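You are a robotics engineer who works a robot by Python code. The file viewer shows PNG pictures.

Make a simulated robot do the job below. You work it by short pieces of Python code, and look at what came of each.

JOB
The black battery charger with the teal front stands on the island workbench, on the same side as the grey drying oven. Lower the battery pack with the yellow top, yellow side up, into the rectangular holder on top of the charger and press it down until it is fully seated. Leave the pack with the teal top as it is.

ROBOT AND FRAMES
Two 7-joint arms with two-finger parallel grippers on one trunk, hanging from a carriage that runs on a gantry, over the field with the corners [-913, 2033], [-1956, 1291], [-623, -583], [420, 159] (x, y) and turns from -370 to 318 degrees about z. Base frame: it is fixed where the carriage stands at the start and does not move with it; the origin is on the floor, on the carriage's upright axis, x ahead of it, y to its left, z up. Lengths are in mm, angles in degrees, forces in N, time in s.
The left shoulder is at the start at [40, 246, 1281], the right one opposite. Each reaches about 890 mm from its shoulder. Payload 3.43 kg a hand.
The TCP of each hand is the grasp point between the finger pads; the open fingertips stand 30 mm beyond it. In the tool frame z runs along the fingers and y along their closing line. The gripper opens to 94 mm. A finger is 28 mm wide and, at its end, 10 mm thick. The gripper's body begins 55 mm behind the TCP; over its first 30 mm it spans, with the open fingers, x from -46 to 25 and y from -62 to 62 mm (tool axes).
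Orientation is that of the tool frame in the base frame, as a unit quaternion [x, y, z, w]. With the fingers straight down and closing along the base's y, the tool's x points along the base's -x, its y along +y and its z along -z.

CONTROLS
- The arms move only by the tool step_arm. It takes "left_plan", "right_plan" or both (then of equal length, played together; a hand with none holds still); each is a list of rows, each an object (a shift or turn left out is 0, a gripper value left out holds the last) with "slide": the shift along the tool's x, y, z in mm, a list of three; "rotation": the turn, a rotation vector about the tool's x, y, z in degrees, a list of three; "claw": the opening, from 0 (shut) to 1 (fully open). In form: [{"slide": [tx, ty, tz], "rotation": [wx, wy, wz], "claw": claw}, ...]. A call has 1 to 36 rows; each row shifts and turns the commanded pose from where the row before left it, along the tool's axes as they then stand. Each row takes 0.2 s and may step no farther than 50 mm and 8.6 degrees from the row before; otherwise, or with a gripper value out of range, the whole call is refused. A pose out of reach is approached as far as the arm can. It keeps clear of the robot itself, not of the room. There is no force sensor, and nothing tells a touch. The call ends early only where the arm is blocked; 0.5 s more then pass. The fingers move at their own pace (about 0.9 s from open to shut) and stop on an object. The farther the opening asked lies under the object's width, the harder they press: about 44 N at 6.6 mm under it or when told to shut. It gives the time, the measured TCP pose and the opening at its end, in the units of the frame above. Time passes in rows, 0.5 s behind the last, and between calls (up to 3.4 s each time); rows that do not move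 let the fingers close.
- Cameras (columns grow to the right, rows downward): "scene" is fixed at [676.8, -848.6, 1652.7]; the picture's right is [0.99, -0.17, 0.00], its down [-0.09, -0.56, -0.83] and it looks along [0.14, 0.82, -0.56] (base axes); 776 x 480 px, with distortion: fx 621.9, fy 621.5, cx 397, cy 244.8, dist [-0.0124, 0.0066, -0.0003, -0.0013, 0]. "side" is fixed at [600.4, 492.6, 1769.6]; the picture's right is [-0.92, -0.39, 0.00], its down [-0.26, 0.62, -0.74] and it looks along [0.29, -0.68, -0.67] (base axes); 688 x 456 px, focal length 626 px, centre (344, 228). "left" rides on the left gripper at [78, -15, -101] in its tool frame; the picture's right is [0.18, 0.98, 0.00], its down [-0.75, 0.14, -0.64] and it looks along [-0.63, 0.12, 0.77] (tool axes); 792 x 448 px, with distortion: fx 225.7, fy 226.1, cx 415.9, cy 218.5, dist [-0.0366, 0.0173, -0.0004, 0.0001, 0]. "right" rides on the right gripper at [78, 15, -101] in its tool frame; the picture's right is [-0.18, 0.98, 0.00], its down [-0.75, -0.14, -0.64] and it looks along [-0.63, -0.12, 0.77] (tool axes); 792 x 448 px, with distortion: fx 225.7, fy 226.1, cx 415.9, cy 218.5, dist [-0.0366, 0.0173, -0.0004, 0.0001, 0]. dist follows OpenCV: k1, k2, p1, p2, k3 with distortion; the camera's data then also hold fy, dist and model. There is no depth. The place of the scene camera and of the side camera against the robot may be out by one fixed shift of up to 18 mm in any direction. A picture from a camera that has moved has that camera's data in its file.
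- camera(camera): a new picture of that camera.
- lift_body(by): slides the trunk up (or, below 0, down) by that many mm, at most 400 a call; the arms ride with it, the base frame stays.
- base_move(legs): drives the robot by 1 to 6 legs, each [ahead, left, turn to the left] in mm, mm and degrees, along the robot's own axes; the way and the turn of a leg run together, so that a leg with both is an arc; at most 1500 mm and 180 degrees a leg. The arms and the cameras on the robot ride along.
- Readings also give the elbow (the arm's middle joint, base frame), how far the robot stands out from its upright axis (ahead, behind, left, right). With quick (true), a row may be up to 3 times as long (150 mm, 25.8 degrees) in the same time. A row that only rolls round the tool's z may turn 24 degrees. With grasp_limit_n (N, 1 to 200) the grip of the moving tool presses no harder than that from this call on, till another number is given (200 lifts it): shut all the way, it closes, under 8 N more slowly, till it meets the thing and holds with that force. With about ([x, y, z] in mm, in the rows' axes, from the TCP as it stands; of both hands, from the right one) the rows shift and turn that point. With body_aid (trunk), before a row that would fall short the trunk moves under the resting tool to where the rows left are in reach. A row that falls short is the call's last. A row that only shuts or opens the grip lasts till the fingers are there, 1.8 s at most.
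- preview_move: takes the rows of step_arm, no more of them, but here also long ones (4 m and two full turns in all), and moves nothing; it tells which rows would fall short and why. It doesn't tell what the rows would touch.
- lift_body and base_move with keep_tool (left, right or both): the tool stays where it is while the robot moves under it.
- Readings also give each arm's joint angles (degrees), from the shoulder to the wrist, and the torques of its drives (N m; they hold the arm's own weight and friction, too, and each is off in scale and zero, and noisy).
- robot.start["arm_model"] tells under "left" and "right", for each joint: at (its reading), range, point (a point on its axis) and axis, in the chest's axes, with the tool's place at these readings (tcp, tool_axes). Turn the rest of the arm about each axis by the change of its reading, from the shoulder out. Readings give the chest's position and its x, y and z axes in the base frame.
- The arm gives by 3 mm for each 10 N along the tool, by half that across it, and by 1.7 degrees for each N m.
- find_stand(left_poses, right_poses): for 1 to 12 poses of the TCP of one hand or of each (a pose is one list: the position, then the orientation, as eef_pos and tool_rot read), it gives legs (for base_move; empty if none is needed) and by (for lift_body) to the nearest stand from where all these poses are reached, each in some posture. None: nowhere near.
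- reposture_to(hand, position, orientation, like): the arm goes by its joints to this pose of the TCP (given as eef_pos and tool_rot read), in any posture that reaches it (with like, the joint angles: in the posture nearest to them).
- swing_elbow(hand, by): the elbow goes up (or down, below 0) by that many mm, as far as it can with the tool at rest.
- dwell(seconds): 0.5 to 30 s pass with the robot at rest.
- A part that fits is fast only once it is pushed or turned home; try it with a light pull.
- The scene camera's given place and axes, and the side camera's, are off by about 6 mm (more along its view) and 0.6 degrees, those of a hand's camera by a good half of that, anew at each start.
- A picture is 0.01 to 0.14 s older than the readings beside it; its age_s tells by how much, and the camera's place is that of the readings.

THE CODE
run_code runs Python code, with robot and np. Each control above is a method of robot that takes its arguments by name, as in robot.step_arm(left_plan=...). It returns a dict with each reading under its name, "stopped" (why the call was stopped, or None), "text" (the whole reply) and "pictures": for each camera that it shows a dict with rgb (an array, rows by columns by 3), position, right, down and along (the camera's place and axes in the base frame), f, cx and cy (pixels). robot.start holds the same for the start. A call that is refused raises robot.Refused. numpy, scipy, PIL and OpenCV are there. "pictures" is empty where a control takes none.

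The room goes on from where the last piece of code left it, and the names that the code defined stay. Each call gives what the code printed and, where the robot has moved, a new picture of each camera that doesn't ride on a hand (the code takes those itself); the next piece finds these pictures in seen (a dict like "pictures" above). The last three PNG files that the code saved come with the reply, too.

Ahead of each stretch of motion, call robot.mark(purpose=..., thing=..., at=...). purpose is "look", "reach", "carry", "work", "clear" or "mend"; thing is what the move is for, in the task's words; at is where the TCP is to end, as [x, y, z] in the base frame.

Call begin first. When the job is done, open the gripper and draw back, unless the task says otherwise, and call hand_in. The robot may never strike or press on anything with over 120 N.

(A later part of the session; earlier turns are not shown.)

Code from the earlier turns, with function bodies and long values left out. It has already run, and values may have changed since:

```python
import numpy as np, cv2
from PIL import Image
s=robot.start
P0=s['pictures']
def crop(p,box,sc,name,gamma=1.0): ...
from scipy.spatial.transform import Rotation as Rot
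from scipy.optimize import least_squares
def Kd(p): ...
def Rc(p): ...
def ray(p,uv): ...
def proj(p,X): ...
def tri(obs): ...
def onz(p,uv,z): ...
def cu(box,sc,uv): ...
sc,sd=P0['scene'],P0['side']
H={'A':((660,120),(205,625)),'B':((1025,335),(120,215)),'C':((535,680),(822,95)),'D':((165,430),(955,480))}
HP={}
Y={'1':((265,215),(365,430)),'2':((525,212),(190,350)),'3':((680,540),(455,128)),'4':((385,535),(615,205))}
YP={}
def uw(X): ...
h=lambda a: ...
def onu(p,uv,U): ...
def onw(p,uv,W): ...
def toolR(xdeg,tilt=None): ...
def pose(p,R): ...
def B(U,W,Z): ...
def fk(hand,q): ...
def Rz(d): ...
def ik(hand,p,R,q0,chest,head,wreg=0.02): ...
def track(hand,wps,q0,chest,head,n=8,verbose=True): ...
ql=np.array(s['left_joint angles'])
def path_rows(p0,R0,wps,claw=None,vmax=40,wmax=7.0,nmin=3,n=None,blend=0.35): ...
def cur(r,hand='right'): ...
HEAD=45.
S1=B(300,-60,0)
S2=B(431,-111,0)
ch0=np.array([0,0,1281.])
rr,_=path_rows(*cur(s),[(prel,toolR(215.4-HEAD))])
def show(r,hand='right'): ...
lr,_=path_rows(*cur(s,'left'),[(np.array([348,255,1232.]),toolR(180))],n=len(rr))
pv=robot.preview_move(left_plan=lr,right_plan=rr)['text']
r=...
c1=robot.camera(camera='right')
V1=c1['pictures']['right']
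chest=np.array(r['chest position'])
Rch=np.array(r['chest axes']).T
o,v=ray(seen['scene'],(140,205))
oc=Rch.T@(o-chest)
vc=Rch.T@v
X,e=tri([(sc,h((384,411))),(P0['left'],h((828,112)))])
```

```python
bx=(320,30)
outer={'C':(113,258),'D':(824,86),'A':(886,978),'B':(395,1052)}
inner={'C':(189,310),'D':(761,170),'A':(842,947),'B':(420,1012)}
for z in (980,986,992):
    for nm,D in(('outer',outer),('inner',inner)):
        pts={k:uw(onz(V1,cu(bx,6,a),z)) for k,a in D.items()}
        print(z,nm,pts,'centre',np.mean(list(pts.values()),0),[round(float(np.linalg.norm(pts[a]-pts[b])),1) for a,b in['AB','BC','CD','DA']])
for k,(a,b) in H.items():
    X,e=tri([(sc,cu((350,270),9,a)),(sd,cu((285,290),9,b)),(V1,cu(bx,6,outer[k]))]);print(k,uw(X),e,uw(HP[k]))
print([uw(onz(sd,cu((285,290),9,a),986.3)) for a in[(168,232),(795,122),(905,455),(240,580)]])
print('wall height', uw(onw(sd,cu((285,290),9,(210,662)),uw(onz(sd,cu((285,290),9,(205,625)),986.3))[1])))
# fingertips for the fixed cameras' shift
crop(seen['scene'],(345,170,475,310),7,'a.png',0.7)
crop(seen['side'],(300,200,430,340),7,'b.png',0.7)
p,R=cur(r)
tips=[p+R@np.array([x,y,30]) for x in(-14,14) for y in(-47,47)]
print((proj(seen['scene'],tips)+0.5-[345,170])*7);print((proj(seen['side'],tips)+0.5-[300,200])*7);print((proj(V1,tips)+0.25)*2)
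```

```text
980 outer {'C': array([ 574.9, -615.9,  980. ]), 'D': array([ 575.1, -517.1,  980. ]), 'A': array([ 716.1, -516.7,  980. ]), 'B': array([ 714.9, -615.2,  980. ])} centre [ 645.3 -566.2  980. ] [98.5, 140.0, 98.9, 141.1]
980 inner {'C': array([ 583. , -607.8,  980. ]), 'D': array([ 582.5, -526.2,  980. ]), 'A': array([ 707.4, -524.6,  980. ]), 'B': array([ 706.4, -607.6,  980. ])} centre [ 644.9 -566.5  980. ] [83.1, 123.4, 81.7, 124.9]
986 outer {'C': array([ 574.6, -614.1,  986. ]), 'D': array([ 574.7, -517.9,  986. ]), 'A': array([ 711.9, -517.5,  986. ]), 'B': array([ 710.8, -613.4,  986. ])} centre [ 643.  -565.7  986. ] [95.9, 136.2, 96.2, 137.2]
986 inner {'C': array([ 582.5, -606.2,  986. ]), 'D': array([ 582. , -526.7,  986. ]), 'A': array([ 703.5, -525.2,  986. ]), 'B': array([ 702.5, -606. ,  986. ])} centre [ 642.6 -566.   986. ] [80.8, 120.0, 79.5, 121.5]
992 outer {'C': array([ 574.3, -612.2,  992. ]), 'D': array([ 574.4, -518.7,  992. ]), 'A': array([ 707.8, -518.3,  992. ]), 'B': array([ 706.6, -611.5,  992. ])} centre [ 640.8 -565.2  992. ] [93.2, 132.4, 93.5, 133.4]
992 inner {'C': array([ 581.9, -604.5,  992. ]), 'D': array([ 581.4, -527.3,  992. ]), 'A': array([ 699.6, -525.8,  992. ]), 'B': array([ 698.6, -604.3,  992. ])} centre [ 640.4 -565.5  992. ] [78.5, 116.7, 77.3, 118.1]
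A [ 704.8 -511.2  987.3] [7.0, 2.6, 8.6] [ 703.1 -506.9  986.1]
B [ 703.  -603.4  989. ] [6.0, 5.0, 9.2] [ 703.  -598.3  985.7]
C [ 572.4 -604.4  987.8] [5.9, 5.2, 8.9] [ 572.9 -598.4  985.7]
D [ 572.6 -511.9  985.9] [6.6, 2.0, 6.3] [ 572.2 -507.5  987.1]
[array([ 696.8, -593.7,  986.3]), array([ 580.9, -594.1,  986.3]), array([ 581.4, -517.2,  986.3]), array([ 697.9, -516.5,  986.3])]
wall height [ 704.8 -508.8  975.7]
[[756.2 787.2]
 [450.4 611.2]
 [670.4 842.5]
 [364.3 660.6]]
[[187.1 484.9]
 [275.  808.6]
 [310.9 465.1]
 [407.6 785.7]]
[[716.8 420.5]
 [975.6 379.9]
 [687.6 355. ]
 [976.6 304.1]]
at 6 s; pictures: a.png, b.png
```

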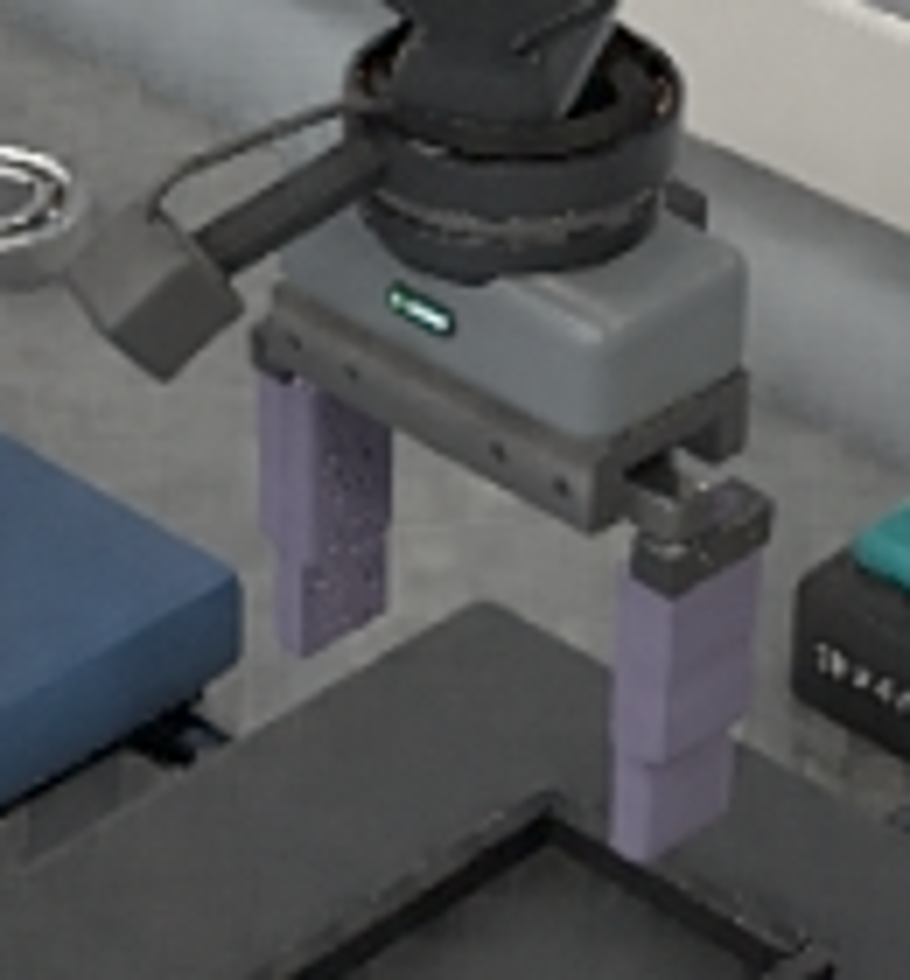

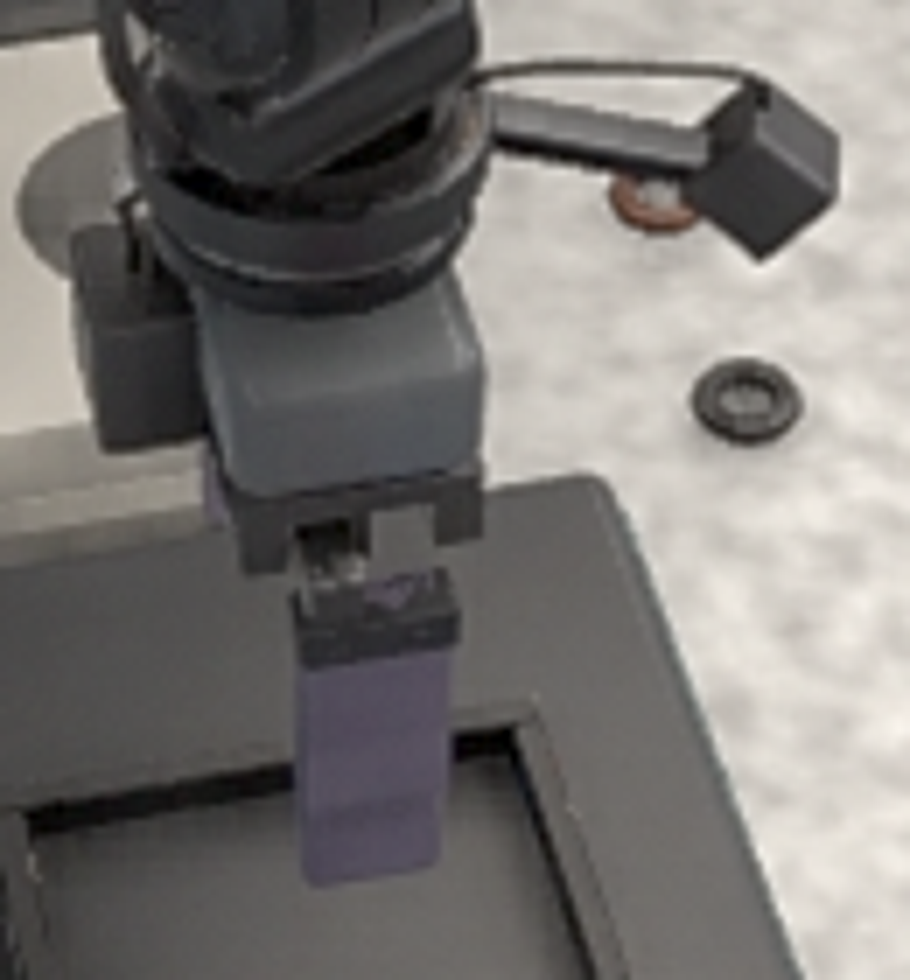

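```python
X,e=tri([(sc,cu((345,170),7,(279,641))),(sd,cu((300,200),7,(438,868)))])
true=p+R@np.array([14,57,30]);print(uw(X),e,uw(true),'offset',uw(true-X))
X2,e=tri([(sc,cu((345,170),7,(165,383))),(sd,cu((300,200),7,(760,262)))]);print('camera low corner tool',R.T@(X2+true-X-p),e)
X2,e=tri([(sc,cu((345,170),7,(68,275))),(sd,cu((300,200),7,(838,198)))]);print('camera corner tool',R.T@(X2+true-X-p),e)
off=true-X
print('holder',uw(np.mean(list(HP.values()),0)+off),'pack top',uw(np.mean(list(YP.values()),0)+off),np.mean(list(YP.values()),0)+off)
# hand camera: fingertip inner corners
crop(V1,(300,130,540,270),6,'a.png',0.8)
for y in(-47,47):
    print([( (proj(V1,p+R@np.array([x,y,30]))[0]+0.5-[300,130])*6) for x in(14,-14)])
print(R.T@(V1['position']-p))
```

```text
[ 623.6 -492.9 1066. ] [2.2, 2.2] [ 626.9 -504.7 1068.9] offset [  3.3 -11.7   3. ]
camera low corner tool [ 84.7  16.4 -88.8] [0.6, 0.6]
camera corner tool [  96.2   29.  -113.9] [2.3, 2.3]
holder [ 641.1 -564.5  989.1] pack top [ 856.6 -869.4  937.8] [1201.9 -212.5  937.8]
[array([264.2, 286.4]), array([352. , 483.1])]
[array([1131.4,  133.7]), array([1128.4,  361.3])]
[  78.7   13.9 -101.7]
at 6 s; pictures: a.png
```

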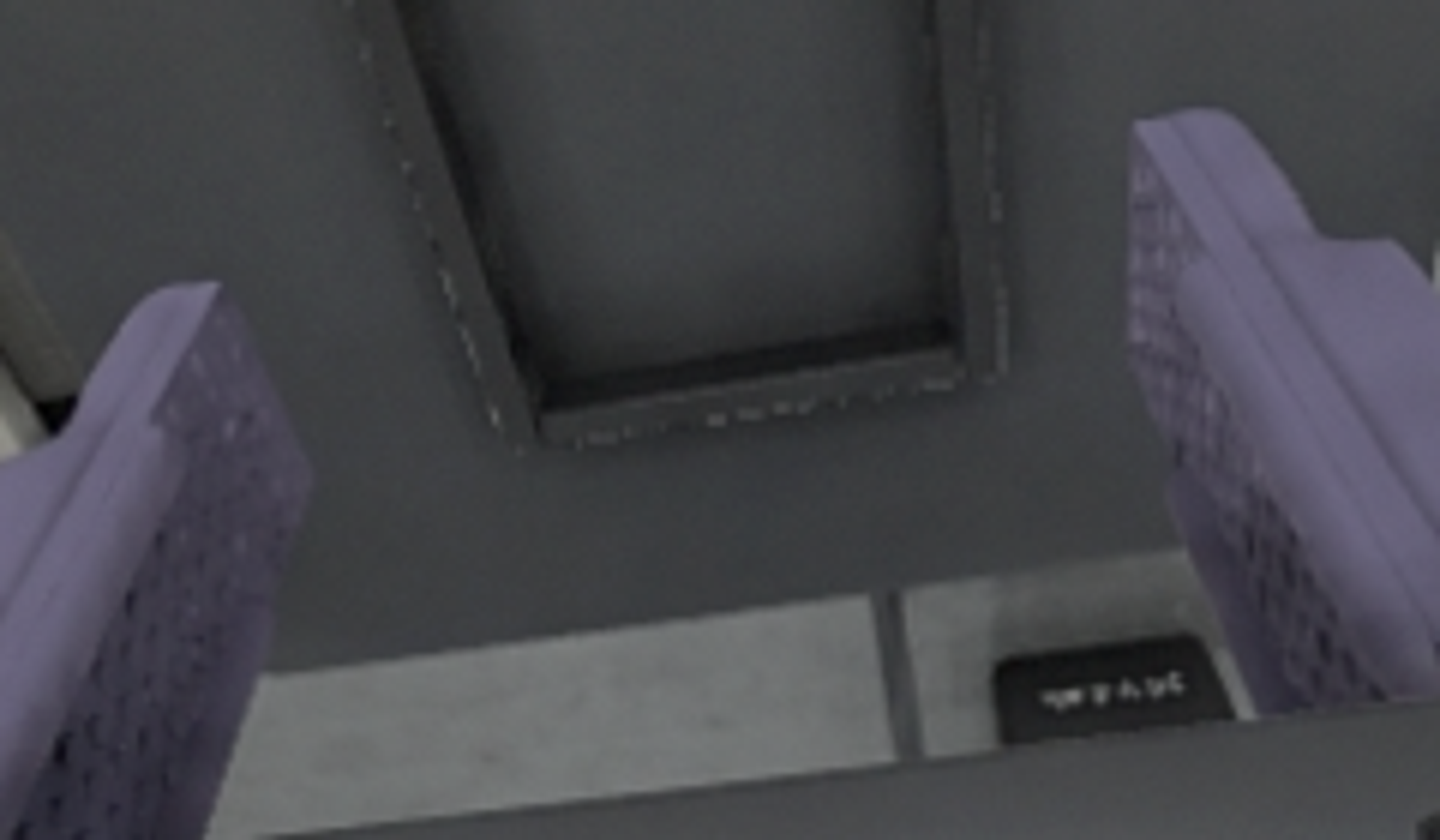

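```python
show(c1)
def camtool(V,rd):
    p,R=cur(rd);return R.T@(V['position']-p),Rc(V)@R
print(camtool(V1,c1)[0],np.round(camtool(V1,c1)[1],4).tolist());print(camtool(P0['right'],s)[0],np.round(camtool(P0['right'],s)[1],4).tolist())
def adj(V,d,shift=np.zeros(3)):
    R0=Rc(V);W=dict(V);W['position']=np.array(V['position'])+R0.T@d[:3]+shift
    Rn=Rot.from_rotvec(np.radians(d[3:6])).as_matrix()@R0;W['right'],W['down'],W['along']=Rn;return W
def rect(c,yaw,L,W_,z=None):
    a=np.array([np.cos(np.radians(yaw)),np.sin(np.radians(yaw)),0]);b=np.array([-a[1],a[0],0])
    return {k:c+a*sa*L/2+b*sb*W_/2 for k,(sa,sb) in {'A':(1,1),'B':(1,-1),'C':(-1,-1),'D':(-1,1)}.items()}
p1,R1=cur(c1)
free=[((579,310),(318.5,132)),((546.5,437),(329,227)),((487.5,244),(153,432)),(h((1412,492)),h((200,392))),(h((1268,625)),h((487,345)))]
extra=[]
def model(x):
    return dict(hc=x[0:6],sc=x[6:12],sd=x[12:18],sh=x[18:21],hol=x[21:28],pk=x[28:34],fw=x[34],rest=x[35:])
def resid(x,parts=False):
    m=model(x);res=[]
    S=adj(sc,m['sc'],m['sh']);D=adj(sd,m['sd'],m['sh']);V=adj(V1,m['hc'])
    res+=[m['hc']/[2.5,2.5,5,.35,.35,.35],m['sc']/[4,4,9,.5,.5,.5],m['sd']/[4,4,9,.5,.5,.5],m['sh']/9,[(m['fw']-47)/0.7]]
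    hh=m['hol'];O=rect(hh[:3],hh[3],hh[4],hh[5]);I=rect(hh[:3],hh[3],hh[4]-2*hh[6],hh[5]-2*hh[6])
    for k in 'ABCD':
        res.append((proj(S,O[k])[0]-cu((350,270),9,H[k][0]))/0.7);res.append((proj(D,O[k])[0]-cu((285,290),9,H[k][1]))/0.7)
        res.append((proj(V,O[k])[0]-cu(bx,6,outer[k]))/0.7);res.append((proj(V,I[k])[0]-cu(bx,6,inner[k]))/0.6)
    for k,a in zip('BCDA',[(168,232),(795,122),(905,455),(240,580)]):res.append((proj(D,I[k])[0]-cu((285,290),9,a))/0.6)
    for k,a in zip('ADB',[(660,148),(228,432),(968,330)]):res.append((proj(S,I[k])[0]-cu((350,270),9,a))/0.8)
    pp=m['pk'];Yc=rect(pp[:3],pp[3],pp[4],pp[5])
    for k,j in zip('ABCD','1234'):
        res.append((proj(S,Yc[k])[0]-cu((600,325),10,Y[j][0]))/1.2);res.append((proj(D,Yc[k])[0]-cu((160,215),10,Y[j][1]))/1.2)
    fw=m['fw'];T=lambda a:p1+R1@np.array(a)
    for a,b in [((14,-fw,30),(220,283)),((-14,-fw,30),(313,475)),((14,fw,30),(1135,120)),((-14,fw,30),(1130,360))]:res.append((proj(V,T(a))[0]-cu((300,130),6,b))/1.0)
    for a,b in [((14,fw,30),(303,658)),((-14,fw,30),(386,611)),((14,fw+10,30),(279,641)),((14,-fw-10,30),(645,868)),((-14,-fw-10,30),(730,815)),((14,-fw,30),(612,848))]:res.append((proj(S,T(a))[0]-cu((345,170),7,b))/0.8)
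    for a,b in [((14,fw+10,30),(440,869)),((-14,fw+10,30),(306,889))]:res.append((proj(D,T(a))[0]-cu((300,200),7,b))/0.8)
    for a,b in free: res.append([tri([(S,a),(D,b)])[1][0]/1.5] if False else [np.dot(ray(S,a)[0]-ray(D,b)[0],(lambda n:n/np.linalg.norm(n))(np.cross(ray(S,a)[1],ray(D,b)[1])))/3])
    for f in extra: res+=f(m,S,D)
    return res if parts else np.concatenate([np.ravel(a) for a in res])
x0=np.r_[np.zeros(21),840,-81,986,35.4,131,91,7.5,1192,-205,935,79,73,44,47]
sol=least_squares(resid,x0,loss='soft_l1',f_scale=1.5);m=model(sol.x)
np.set_printoptions(precision=2)
cov=np.linalg.inv(sol.jac.T@sol.jac);sig=model(np.sqrt(np.diag(cov)))
for k in m:print(k,m[k],sig[k])
print(np.sqrt(np.mean(sol.fun**2)),np.abs(sol.fun).max(),uw(m['hol'][:3]),uw(m['pk'][:3]))
print([np.round(a,1).tolist() for a in resid(sol.x,True)[-17:]])
```

```text
Traceback (most recent call last):
  File "code15", line 2, in <module>
    show(c1)
    ~~~~^^^^
  File "code11", line 3, in show
    p,R=cur(r,hand)
        ~~~^^^^^^^^
  File "code9", line 32, in cur
    def cur(r,hand='right'): return np.array(r[hand+'_eef_pos'],float),Rot.from_quat(r[hand+'_tool_rot']).as_matrix()
                                             ~^^^^^^^^^^^^^^^^^
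KeyError: 'right_eef_pos'
at 6 s; pictures: none, as the robot has not moved
```

```python
print(c1.keys(),c1['text'])
r1=r
def camtool(V,rd):
    p,R=cur(rd);return R.T@(V['position']-p),Rc(V)@R
print(camtool(V1,r1)[0],np.round(camtool(V1,r1)[1],4).tolist());print(camtool(P0['right'],s)[0],np.round(camtool(P0['right'],s)[1],4).tolist())
def adj(V,d,shift=np.zeros(3)):
    R0=Rc(V);W=dict(V);W['position']=np.array(V['position'])+R0.T@d[:3]+shift
    Rn=Rot.from_rotvec(np.radians(d[3:6])).as_matrix()@R0;W['right'],W['down'],W['along']=Rn;return W
def rect(c,yaw,L,W_,z=None):
    a=np.array([np.cos(np.radians(yaw)),np.sin(np.radians(yaw)),0]);b=np.array([-a[1],a[0],0])
    return {k:c+a*sa*L/2+b*sb*W_/2 for k,(sa,sb) in {'A':(1,1),'B':(1,-1),'C':(-1,-1),'D':(-1,1)}.items()}
p1,R1=cur(r1)
free=[((579,310),(318.5,132)),((546.5,437),(329,227)),((487.5,244),(153,432)),(h((1412,492)),h((200,392))),(h((1268,625)),h((487,345)))]
extra=[]
def model(x):
    return dict(hc=x[0:6],sc=x[6:12],sd=x[12:18],sh=x[18:21],hol=x[21:28],pk=x[28:34],fw=x[34],rest=x[35:])
def resid(x,parts=False):
    m=model(x);res=[]
    S=adj(sc,m['sc'],m['sh']);D=adj(sd,m['sd'],m['sh']);V=adj(V1,m['hc'])
    res+=[m['hc']/[2.5,2.5,5,.35,.35,.35],m['sc']/[4,4,9,.5,.5,.5],m['sd']/[4,4,9,.5,.5,.5],m['sh']/9,[(m['fw']-47)/0.7]]
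    hh=m['hol'];O=rect(hh[:3],hh[3],hh[4],hh[5]);I=rect(hh[:3],hh[3],hh[4]-2*hh[6],hh[5]-2*hh[6])
    for k in 'ABCD':
        res.append((proj(S,O[k])[0]-cu((350,270),9,H[k][0]))/0.7);res.append((proj(D,O[k])[0]-cu((285,290),9,H[k][1]))/0.7)
        res.append((proj(V,O[k])[0]-cu(bx,6,outer[k]))/0.7);res.append((proj(V,I[k])[0]-cu(bx,6,inner[k]))/0.6)
    for k,a in zip('BCDA',[(168,232),(795,122),(905,455),(240,580)]):res.append((proj(D,I[k])[0]-cu((285,290),9,a))/0.6)
    for k,a in zip('ADB',[(660,148),(228,432),(968,330)]):res.append((proj(S,I[k])[0]-cu((350,270),9,a))/0.8)
    pp=m['pk'];Yc=rect(pp[:3],pp[3],pp[4],pp[5])
    for k,j in zip('ABCD','1234'):
        res.append((proj(S,Yc[k])[0]-cu((600,325),10,Y[j][0]))/1.2);res.append((proj(D,Yc[k])[0]-cu((160,215),10,Y[j][1]))/1.2)
    fw=m['fw'];T=lambda a:p1+R1@np.array(a)
    for a,b in [((14,-fw,30),(220,283)),((-14,-fw,30),(313,475)),((14,fw,30),(1135,120)),((-14,fw,30),(1130,360))]:res.append((proj(V,T(a))[0]-cu((300,130),6,b))/1.0)
    for a,b in [((14,fw,30),(303,658)),((-14,fw,30),(386,611)),((14,fw+10,30),(279,641)),((14,-fw-10,30),(645,868)),((-14,-fw-10,30),(730,815)),((14,-fw,30),(612,848))]:res.append((proj(S,T(a))[0]-cu((345,170),7,b))/0.8)
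    for a,b in [((14,fw+10,30),(440,869)),((-14,fw+10,30),(306,889))]:res.append((proj(D,T(a))[0]-cu((300,200),7,b))/0.8)
    for a,b in free: res.append([np.dot(ray(S,a)[0]-ray(D,b)[0],(lambda n:n/np.linalg.norm(n))(np.cross(ray(S,a)[1],ray(D,b)[1])))/3])
    for f in extra: res+=f(m,S,D)
    return res if parts else np.concatenate([np.ravel(a) for a in res])
x0=np.r_[np.zeros(21),840,-81,986,35.4,131,91,7.5,1192,-205,935,79,73,44,47]
sol=least_squares(resid,x0,loss='soft_l1',f_scale=1.5);m=model(sol.x)
np.set_printoptions(precision=2)
cov=np.linalg.inv(sol.jac.T@sol.jac);sig=model(np.sqrt(np.diag(cov)))
for k in m:print(k,m[k],sig[k])
print(np.sqrt(np.mean(sol.fun**2)),np.abs(sol.fun).max(),uw(m['hol'][:3]),uw(m['pk'][:3]))
print([np.round(a,1).tolist() for a in resid(sol.x,True)[-17:]])
```

```text
dict_keys(['stopped', 'text', 'taken', 'pictures']) taken
[  78.7   13.9 -101.7] [[-0.1872, 0.9824, -0.0022], [-0.7516, -0.1447, -0.6436], [-0.6325, -0.1187, 0.7653]]
[  76.2   13.8 -101.5] [[-0.1852, 0.9827, 0.0011], [-0.7536, -0.1414, -0.642], [-0.6308, -0.1198, 0.7667]]
hc [ 2.67 -0.13  5.37 -0.09  0.14  0.17] [0.95 0.83 1.36 0.27 0.3  0.24]
sc [ 2.46  0.23  2.93 -0.03 -0.41  0.18] [3.93 3.68 7.27 0.29 0.28 0.27]
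sd [ 1.93 -0.79 -3.74 -0.16  0.32 -0.09] [3.8  3.74 7.32 0.29 0.29 0.28]
sh [ 3.14 -4.    2.85] [4.82 5.19 5.75]
hol [850.74 -87.28 990.04  35.58 130.99  91.95   7.45] [0.59 0.54 1.08 0.26 1.14 0.85 0.25]
pk [1204.17 -210.73  939.76   79.53   72.8    44.23] [3.62 2.16 2.79 1.19 1.91 1.74]
fw 47.74442138078053 0.4542293515951485
rest [] []
0.49549020377197794 1.5906230141809488 [ 642.91 -563.96  990.04] [ 859.48 -869.32  939.76]
[[0.2, -0.4], [0.5, 1.6], [-0.1, 0.2], [0.1, -0.2], [0.1, 0.7], [0.7, 0.4], [-1.1, 0.5], [0.2, 0.0], [0.4, -0.5], [-0.1, -0.1], [0.4, -0.5], [0.5, 0.2], [0.2], [-0.2], [-0.3], [-0.4], [-0.4]]
at 6 s; pictures: none, as the robot has not moved
```

```python
M1=m;SOL1=sol.x.copy()
pk=np.array([1204.2,-210.7,936.])
robot.mark(purpose='reach',thing='battery pack with the yellow top',at=[1204,-211,934])
def base_to(rd,S):
    ch=np.array(rd['chest position']);Rch=np.array(rd['chest axes']).T
    d=Rch.T@(S-ch*[1,1,0]);return [[float(d[0]),float(d[1]),0.0]]
r=robot.base_move(legs=base_to(r,B(429,-109,0)));show(r)
rows,ps=path_rows(*cur(r),[(B(858,-735,1085),toolR(243)),(np.array([pk[0],pk[1],1030]),toolR(259.3))])
pv=robot.preview_move(right_plan=rows)['text'];print(len(rows),pv)
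if r['stopped'] is None and 'every row' in pv:
    r=robot.step_arm(right_plan=rows);show(r);CMD=ps[-1]
    r2=r;V2=robot.camera(camera='right')['pictures']['right']
    Image.fromarray(V2['rgb']).resize((1584,896),Image.BICUBIC).save('r.png')
```

```text
stopped None t 7.1 tcp [ 972.5  -51.9 1100. ] uw [ 762.65 -605.66 1100.  ] yaw 215.02 zaxis [-0.0026, -0.005, -1.0] grip 94.1
  q [26.0, 127.4, -38.8, 124.8, -64.6, 22.9, 118.7] tq [5.7, 15.97, 4.62, -3.25, -0.17, 0.09, -0.22] elbow [ 491.43 -632.02 1461.1 ] base [411.1, 158.3, 44.4] [ 428.83 -107.98 1281.5 ]
11 every row is in reach
stopped None t 9.9 tcp [1204.3 -211.8 1030.7] uw [ 858.97 -870.27 1030.7 ] yaw 259.29 zaxis [-0.0023, 0.0059, -1.0] grip 94.1
  q [-38.2, 116.6, -20.5, 53.2, -44.3, 51.2, 45.7] tq [13.89, 20.43, 1.22, -7.1, -0.07, 0.09, -0.16] elbow [ 666.91 -633.68 1372.8 ] base [411.6, 158.4, 44.4] [ 428.97 -107.95 1281.  ]
at 10 s; pictures: scene, side, r.png
```

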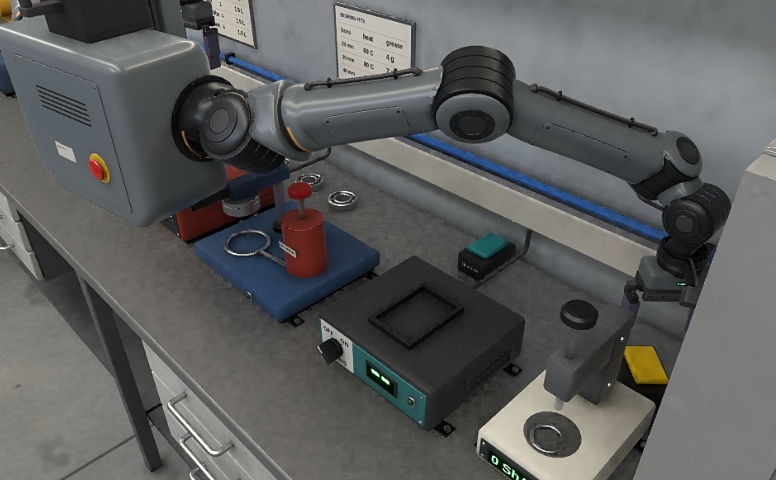

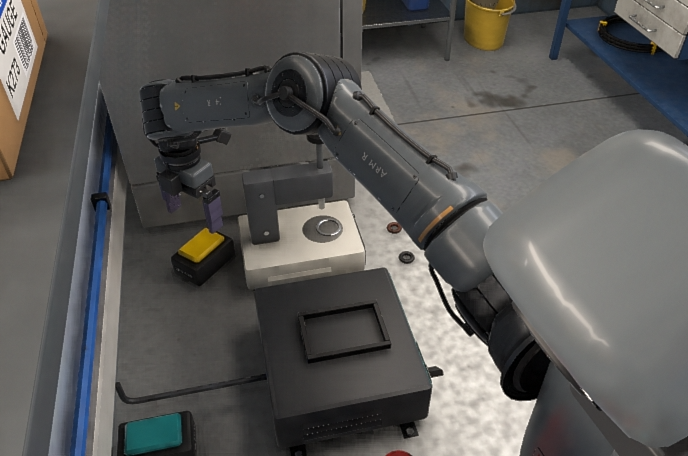

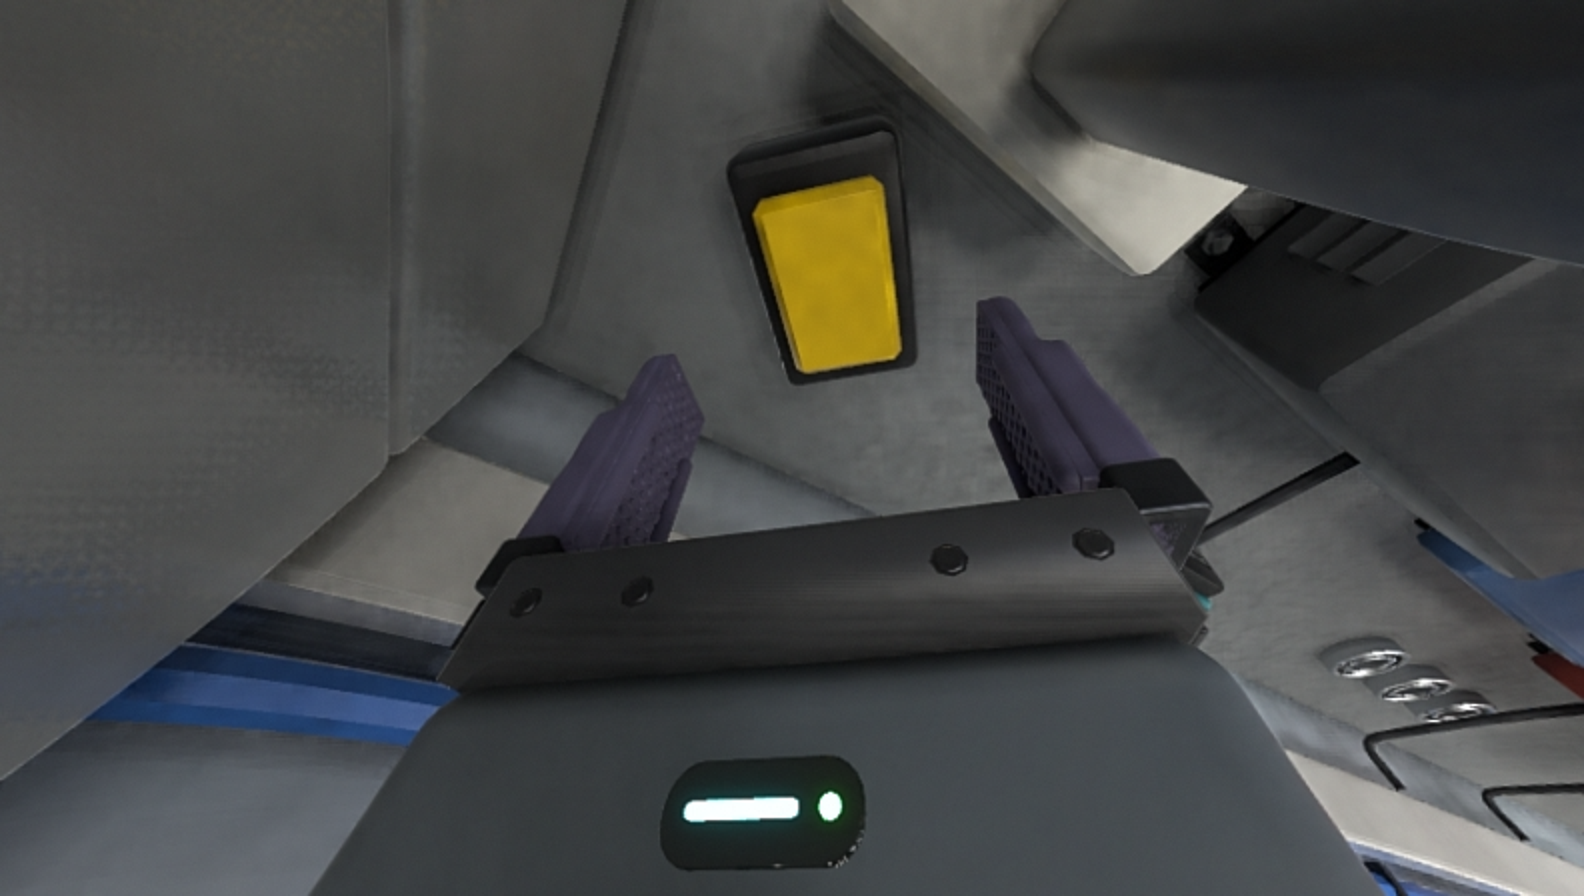

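```python
crop(V2,(345,45,475,205),7,'a.png',0.55)
crop(seen['side'],(130,110,290,300),5,'b.png',0.6)
print(camtool(V2,r2)[0],np.round(camtool(V2,r2)[1],4).tolist())
rows,ps=path_rows(*CMD,[(np.array([pk[0],pk[1],934]),toolR(259.3))],vmax=25)
print(robot.preview_move(right_plan=rows)['text'])
track('right',[CMD,ps[-1]],r['right_joint angles'],np.array(r['chest position']),44.3)
```

```text
[  77.72   12.7  -100.48] [[-0.1821, 0.9833, -0.0003], [-0.7546, -0.1399, -0.6409], [-0.6303, -0.1164, 0.7675]]
every row is in reach
  tcp [ 859.52 -869.32  934.  ] q [-59.32 112.08  -7.24  50.06 -32.04  47.14  53.92] err 0.0 elb [ 676.06 -637.71 1317.42] j5 [ 851.65 -812.63 1177.23]
at 10 s; pictures: scene, side, a.png, b.png
```

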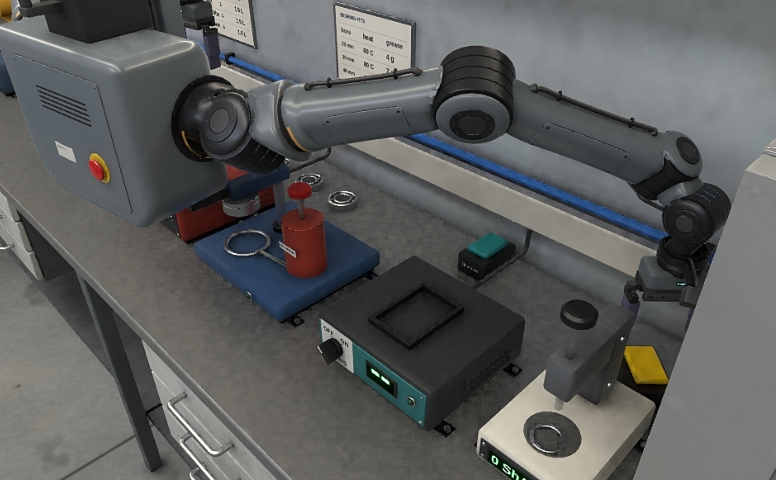

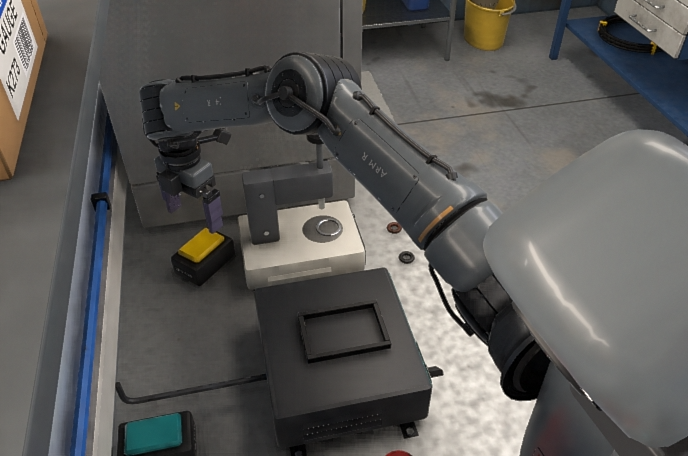

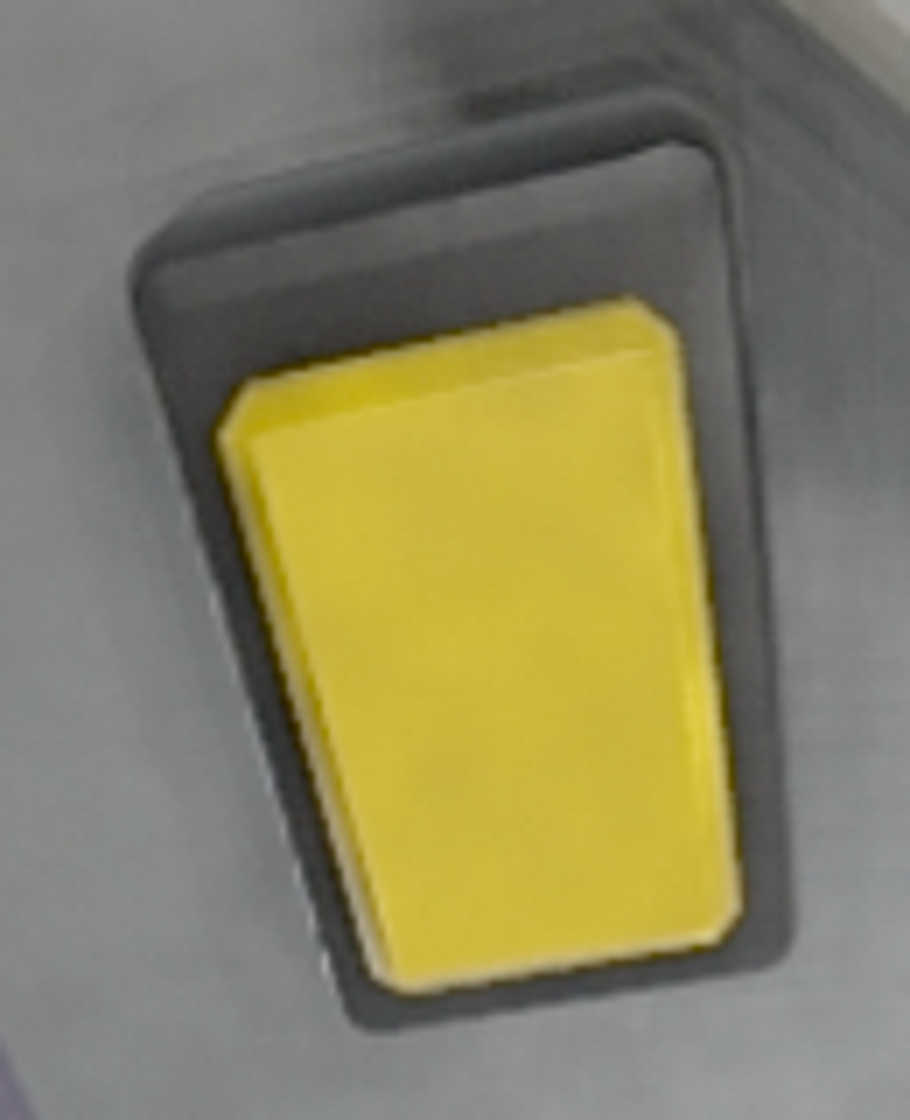

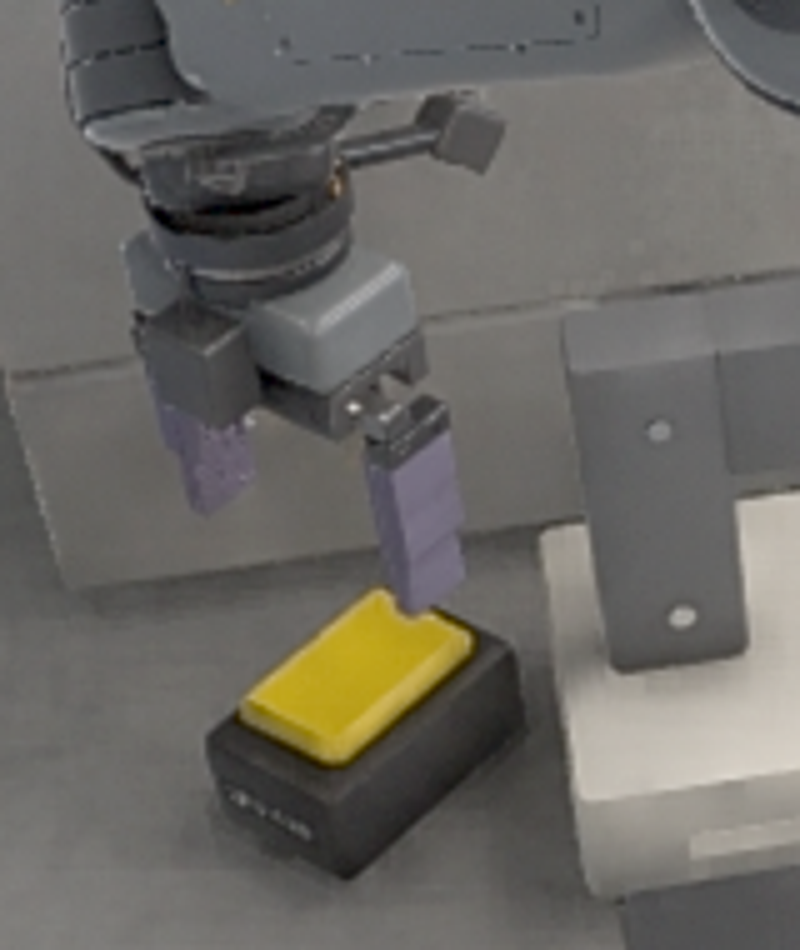

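```python
MT,MR=camtool(adj(V1,M1['hc']),r1);print(MT)
def handcam(V,p,R):
    W=dict(V);W['position']=p+R@MT;W['right'],W['down'],W['along']=MR@R.T;return W
p2,R2=cur(r2)
b2=(345,45)
top={'n-':(252,440),'n+':(648,350),'f+':(712,922),'f-':(400,975)}
edges={'-':[(140,335),(345,1005)],'+':[(735,200),(792,925)],'n':[(170,258),(660,140)],'f':[(385,1033),(765,970)]}
for nm,W in(('mount',handcam(V2,p2,R2)),('given',adj(V2,M1['hc']))):
    pts={k:onz(W,cu(b2,7,a),939.8) for k,a in top.items()};c=np.mean(list(pts.values()),0)
    print(nm,'top centre',c,[toolR(259.3).T@(a-c) for a in pts.values()])
    for z in (924,928):
        print(z,{k:[(toolR(259.3).T@(onz(W,cu(b2,7,a),z)-c))[:2] for a in e] for k,e in edges.items()})
Dc=adj(sd,M1['sd'],M1['sh']);Sc=adj(sc,M1['sc'],M1['sh'])
for z in(884,886,888): print(z,[toolR(259.3).T@(onz(Dc,cu((160,215),10,a),z)-c) for a in [(400,712),(757,405)]])
for z in(926,929): print(z,[toolR(259.3).T@(onz(Dc,cu((160,215),10,a),z)-c) for a in [(112,425),(365,560),(732,250)]])
X,e=tri([(Sc,cu((300,220),3,(438,652))),(V1,h((490,180)))]);print('foot',X,e)
X,e=tri([(Dc,h((287,455))),(handcam(V2,p2,R2),h((541,326)))]);print('oven corner',X,uw(X),e)
X,e=tri([(Dc,h((487,345))),(Sc,h((1268,625)))]);print('column corner',uw(X),toolR(259.3).T@(X-c),e)
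X,e=tri([(Dc,h((492,372))),(Sc,h((1225,604)))]);print('column corner',uw(X),toolR(259.3).T@(X-c),e)
print(toolR(259.3).T@(onz(handcam(V2,p2,R2),h((1032,78)),1097)-c),toolR(259.3).T@(onz(handcam(V2,p2,R2),h((1090,138)),945)-c))
```

```text
[ 74.95  15.9  -97.55]
mount top centre [1201.72 -211.35  939.8 ] [array([ 34.85, -22.15,   0.  ]), array([35.55, 22.09,  0.  ]), array([-35.12,  21.63,   0.  ]), array([-35.29, -21.57,   0.  ])]
924 {'-': [array([ 44.86, -34.63]), array([-48.15, -33.87])], '+': [array([45.3 , 34.24]), array([-47.09,  33.85])], 'n': [array([ 51.65, -28.77]), array([52.36, 26.79])], 'f': [array([-54.23, -29.08]), array([-53.99,  29.33])]}
928 {'-': [array([ 45.46, -33.69]), array([-45.73, -32.95])], '+': [array([45.89, 33.83]), array([-44.68,  33.44])], 'n': [array([ 52.12, -27.95]), array([52.81, 26.52])], 'f': [array([-51.69, -28.26]), array([-51.45,  29.01])]}
given top centre [1202.59 -211.76  939.8 ] [array([ 34.4 , -22.18,   0.  ]), array([35.33, 21.74,  0.  ]), array([-34.65,  21.63,   0.  ]), array([-35.07, -21.19,   0.  ])]
924 {'-': [array([ 44.3 , -34.67]), array([-47.89, -33.36])], '+': [array([45.1 , 33.74]), array([-46.45,  33.79])], 'n': [array([ 51.07, -28.89]), array([52.07, 26.31])], 'f': [array([-53.88, -28.57]), array([-53.3 ,  29.34])]}
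928 {'-': [array([ 44.89, -33.74]), array([-45.48, -32.45])], '+': [array([45.67, 33.32]), array([-44.06,  33.37])], 'n': [array([ 51.53, -28.07]), array([52.51, 26.04])], 'f': [array([-51.35, -27.76]), array([-50.79,  29.01])]}
884 [array([-53.79,  33.78,  55.8 ]), array([47.89, 35.81, 55.8 ])]
886 [array([-54.97,  35.33,  53.8 ]), array([46.49, 37.35, 53.8 ])]
888 [array([-56.14,  36.87,  51.8 ]), array([45.09, 38.88, 51.8 ])]
926 [array([-53.96, -32.  ,  13.8 ]), array([-53.62,  33.82,  13.8 ]), array([48.87, 35.18, 13.8 ])]
929 [array([-55.81, -29.34,  10.8 ]), array([-55.47,  36.25,  10.8 ]), array([46.65, 37.61, 10.8 ])]
foot [ 877.31 -275.65  916.66] [20.3, 20.3]
oven corner [1367.39 -237.14  898.72] [ 977.23 -985.4   898.72] [0.9, 0.9]
column corner [ 759.68 -861.58 1098.37] [  65.24   73.42 -158.57] [0.5, 0.5]
column corner [ 760.33 -827.5  1095.59] [  41.14   97.52 -155.79] [2.2, 2.2]
[  72.49   24.5  -157.2 ] [38.79 97.86 -5.2 ]
at 10 s; pictures: none, as the robot has not moved
```

```python
Vc1=adj(V1,M1['hc']);hc_=M1['hol'][:3]
Ufar=uw(hc_)[0]+58
print('floor depth',[uw(onu(Vc1,cu(bx,6,a),Ufar)) for a in[(630,980),(630,953)]],[uw(onw(Dc,cu((285,290),9,a),uw(hc_)[1]-38.5)) for a in[(480,174),(485,212)]])
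G=np.array([1202.0,-211.3,937.5]);RG=toolR(259.3)
robot.mark(purpose='reach',thing='battery pack with the yellow top',at=G.tolist())
rows,ps=path_rows((CMD[0]+p2)/2,CMD[1],[(G,RG)],vmax=25)
rows+=[{'slide':[0,0,0]},{'claw':0.0}]
r=robot.step_arm(right_plan=rows);show(r);CMD=ps[-1];r3=r
V3=robot.camera(camera='right')['pictures']['right']
Image.fromarray(V3['rgb']).resize((1584,896),Image.BICUBIC).save('r.png')
```

```text
floor depth [array([ 700.91, -563.  ,  989.99]), array([ 700.91, -562.78,  980.92])] [array([ 643.27, -602.46,  991.75]), array([ 642.47, -602.46,  980.94])]
stopped None t 12.7 tcp [1203.  -212.2  936.3] uw [ 857.68 -869.85  936.3 ] yaw 259.29 zaxis [0.0031, 0.0026, -1.0] grip 71.6
  q [-56.8, 111.7, -8.3, 51.0, -33.3, 46.4, 52.8] tq [14.69, 14.22, 0.93, -6.79, -0.02, 0.0, -0.2] elbow [ 669.88 -640.21 1320.2 ] base [411.6, 158.4, 44.4] [ 429.03 -107.87 1281.  ]
at 13 s; pictures: scene, side, r.png
```

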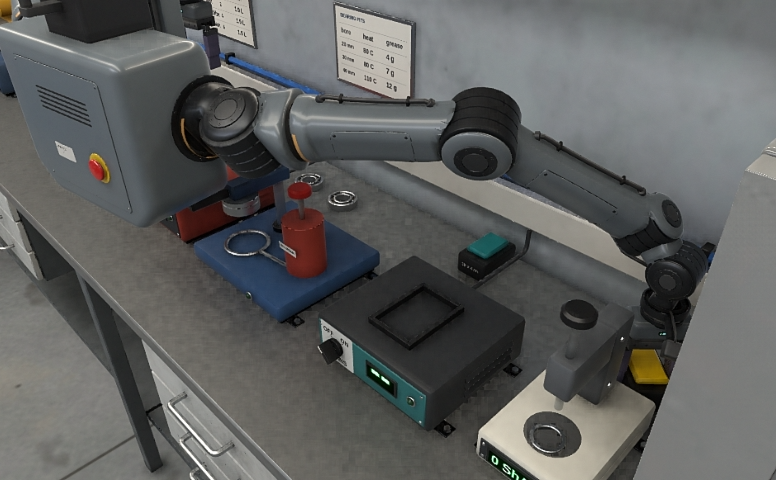

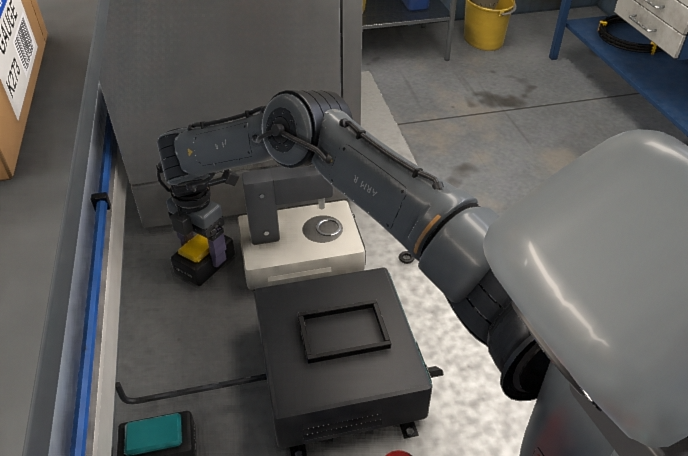

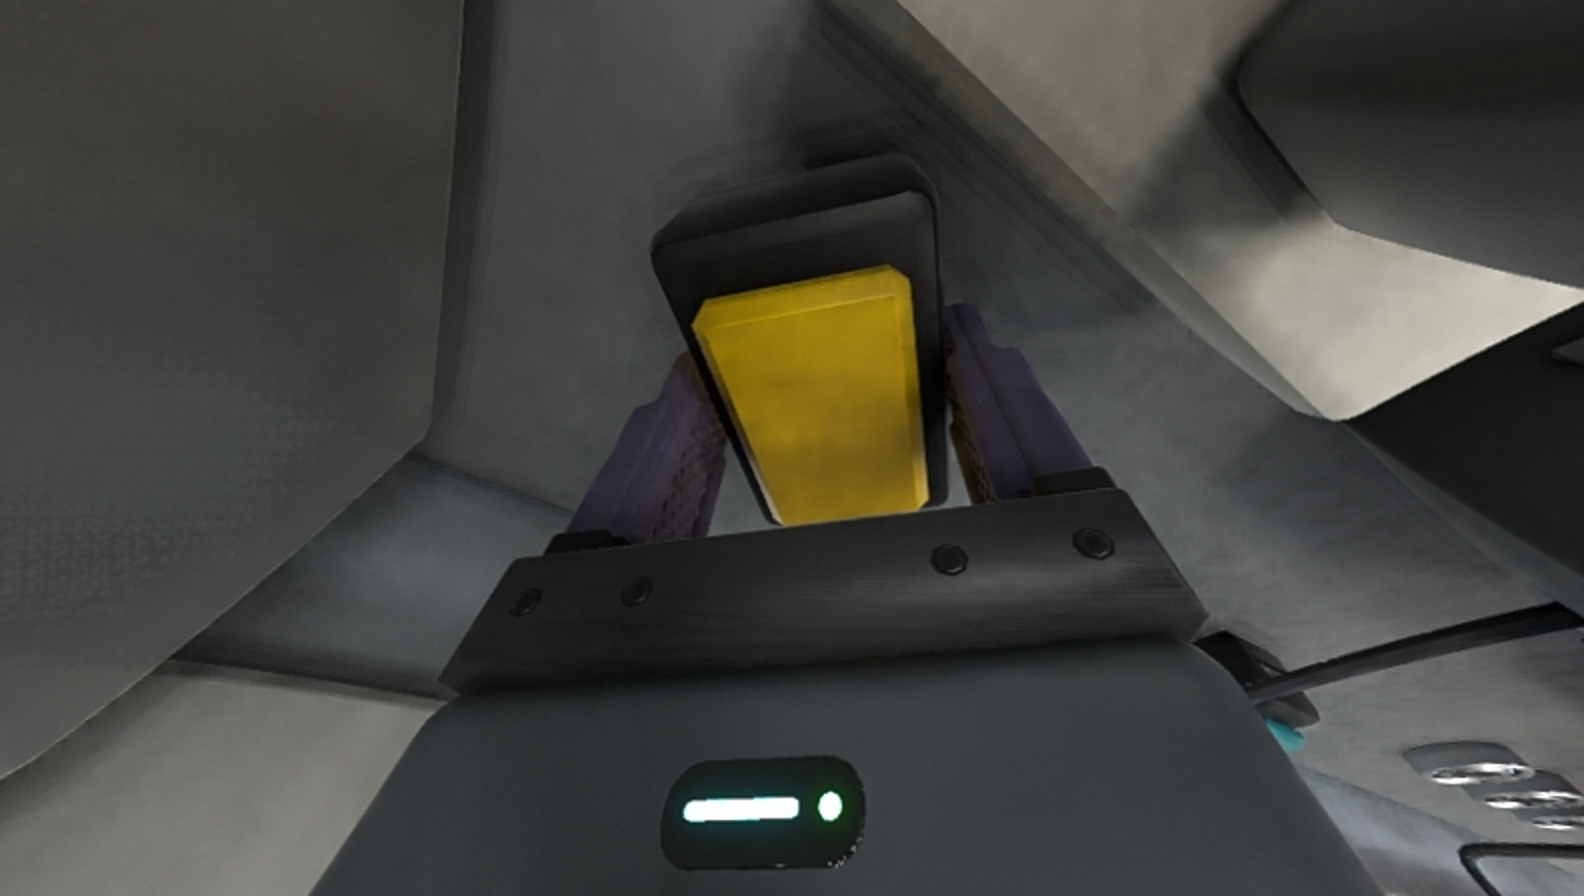

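```python
crop(V3,(315,65,495,275),5.5,'a.png',0.5)
crop(seen['side'],(160,205,250,295),10,'b.png',0.5)
p3,R3=cur(r3);print(camtool(V3,r3)[0])
```

```text
[  78.23   15.21 -101.88]
at 13 s; pictures: a.png, b.png
```

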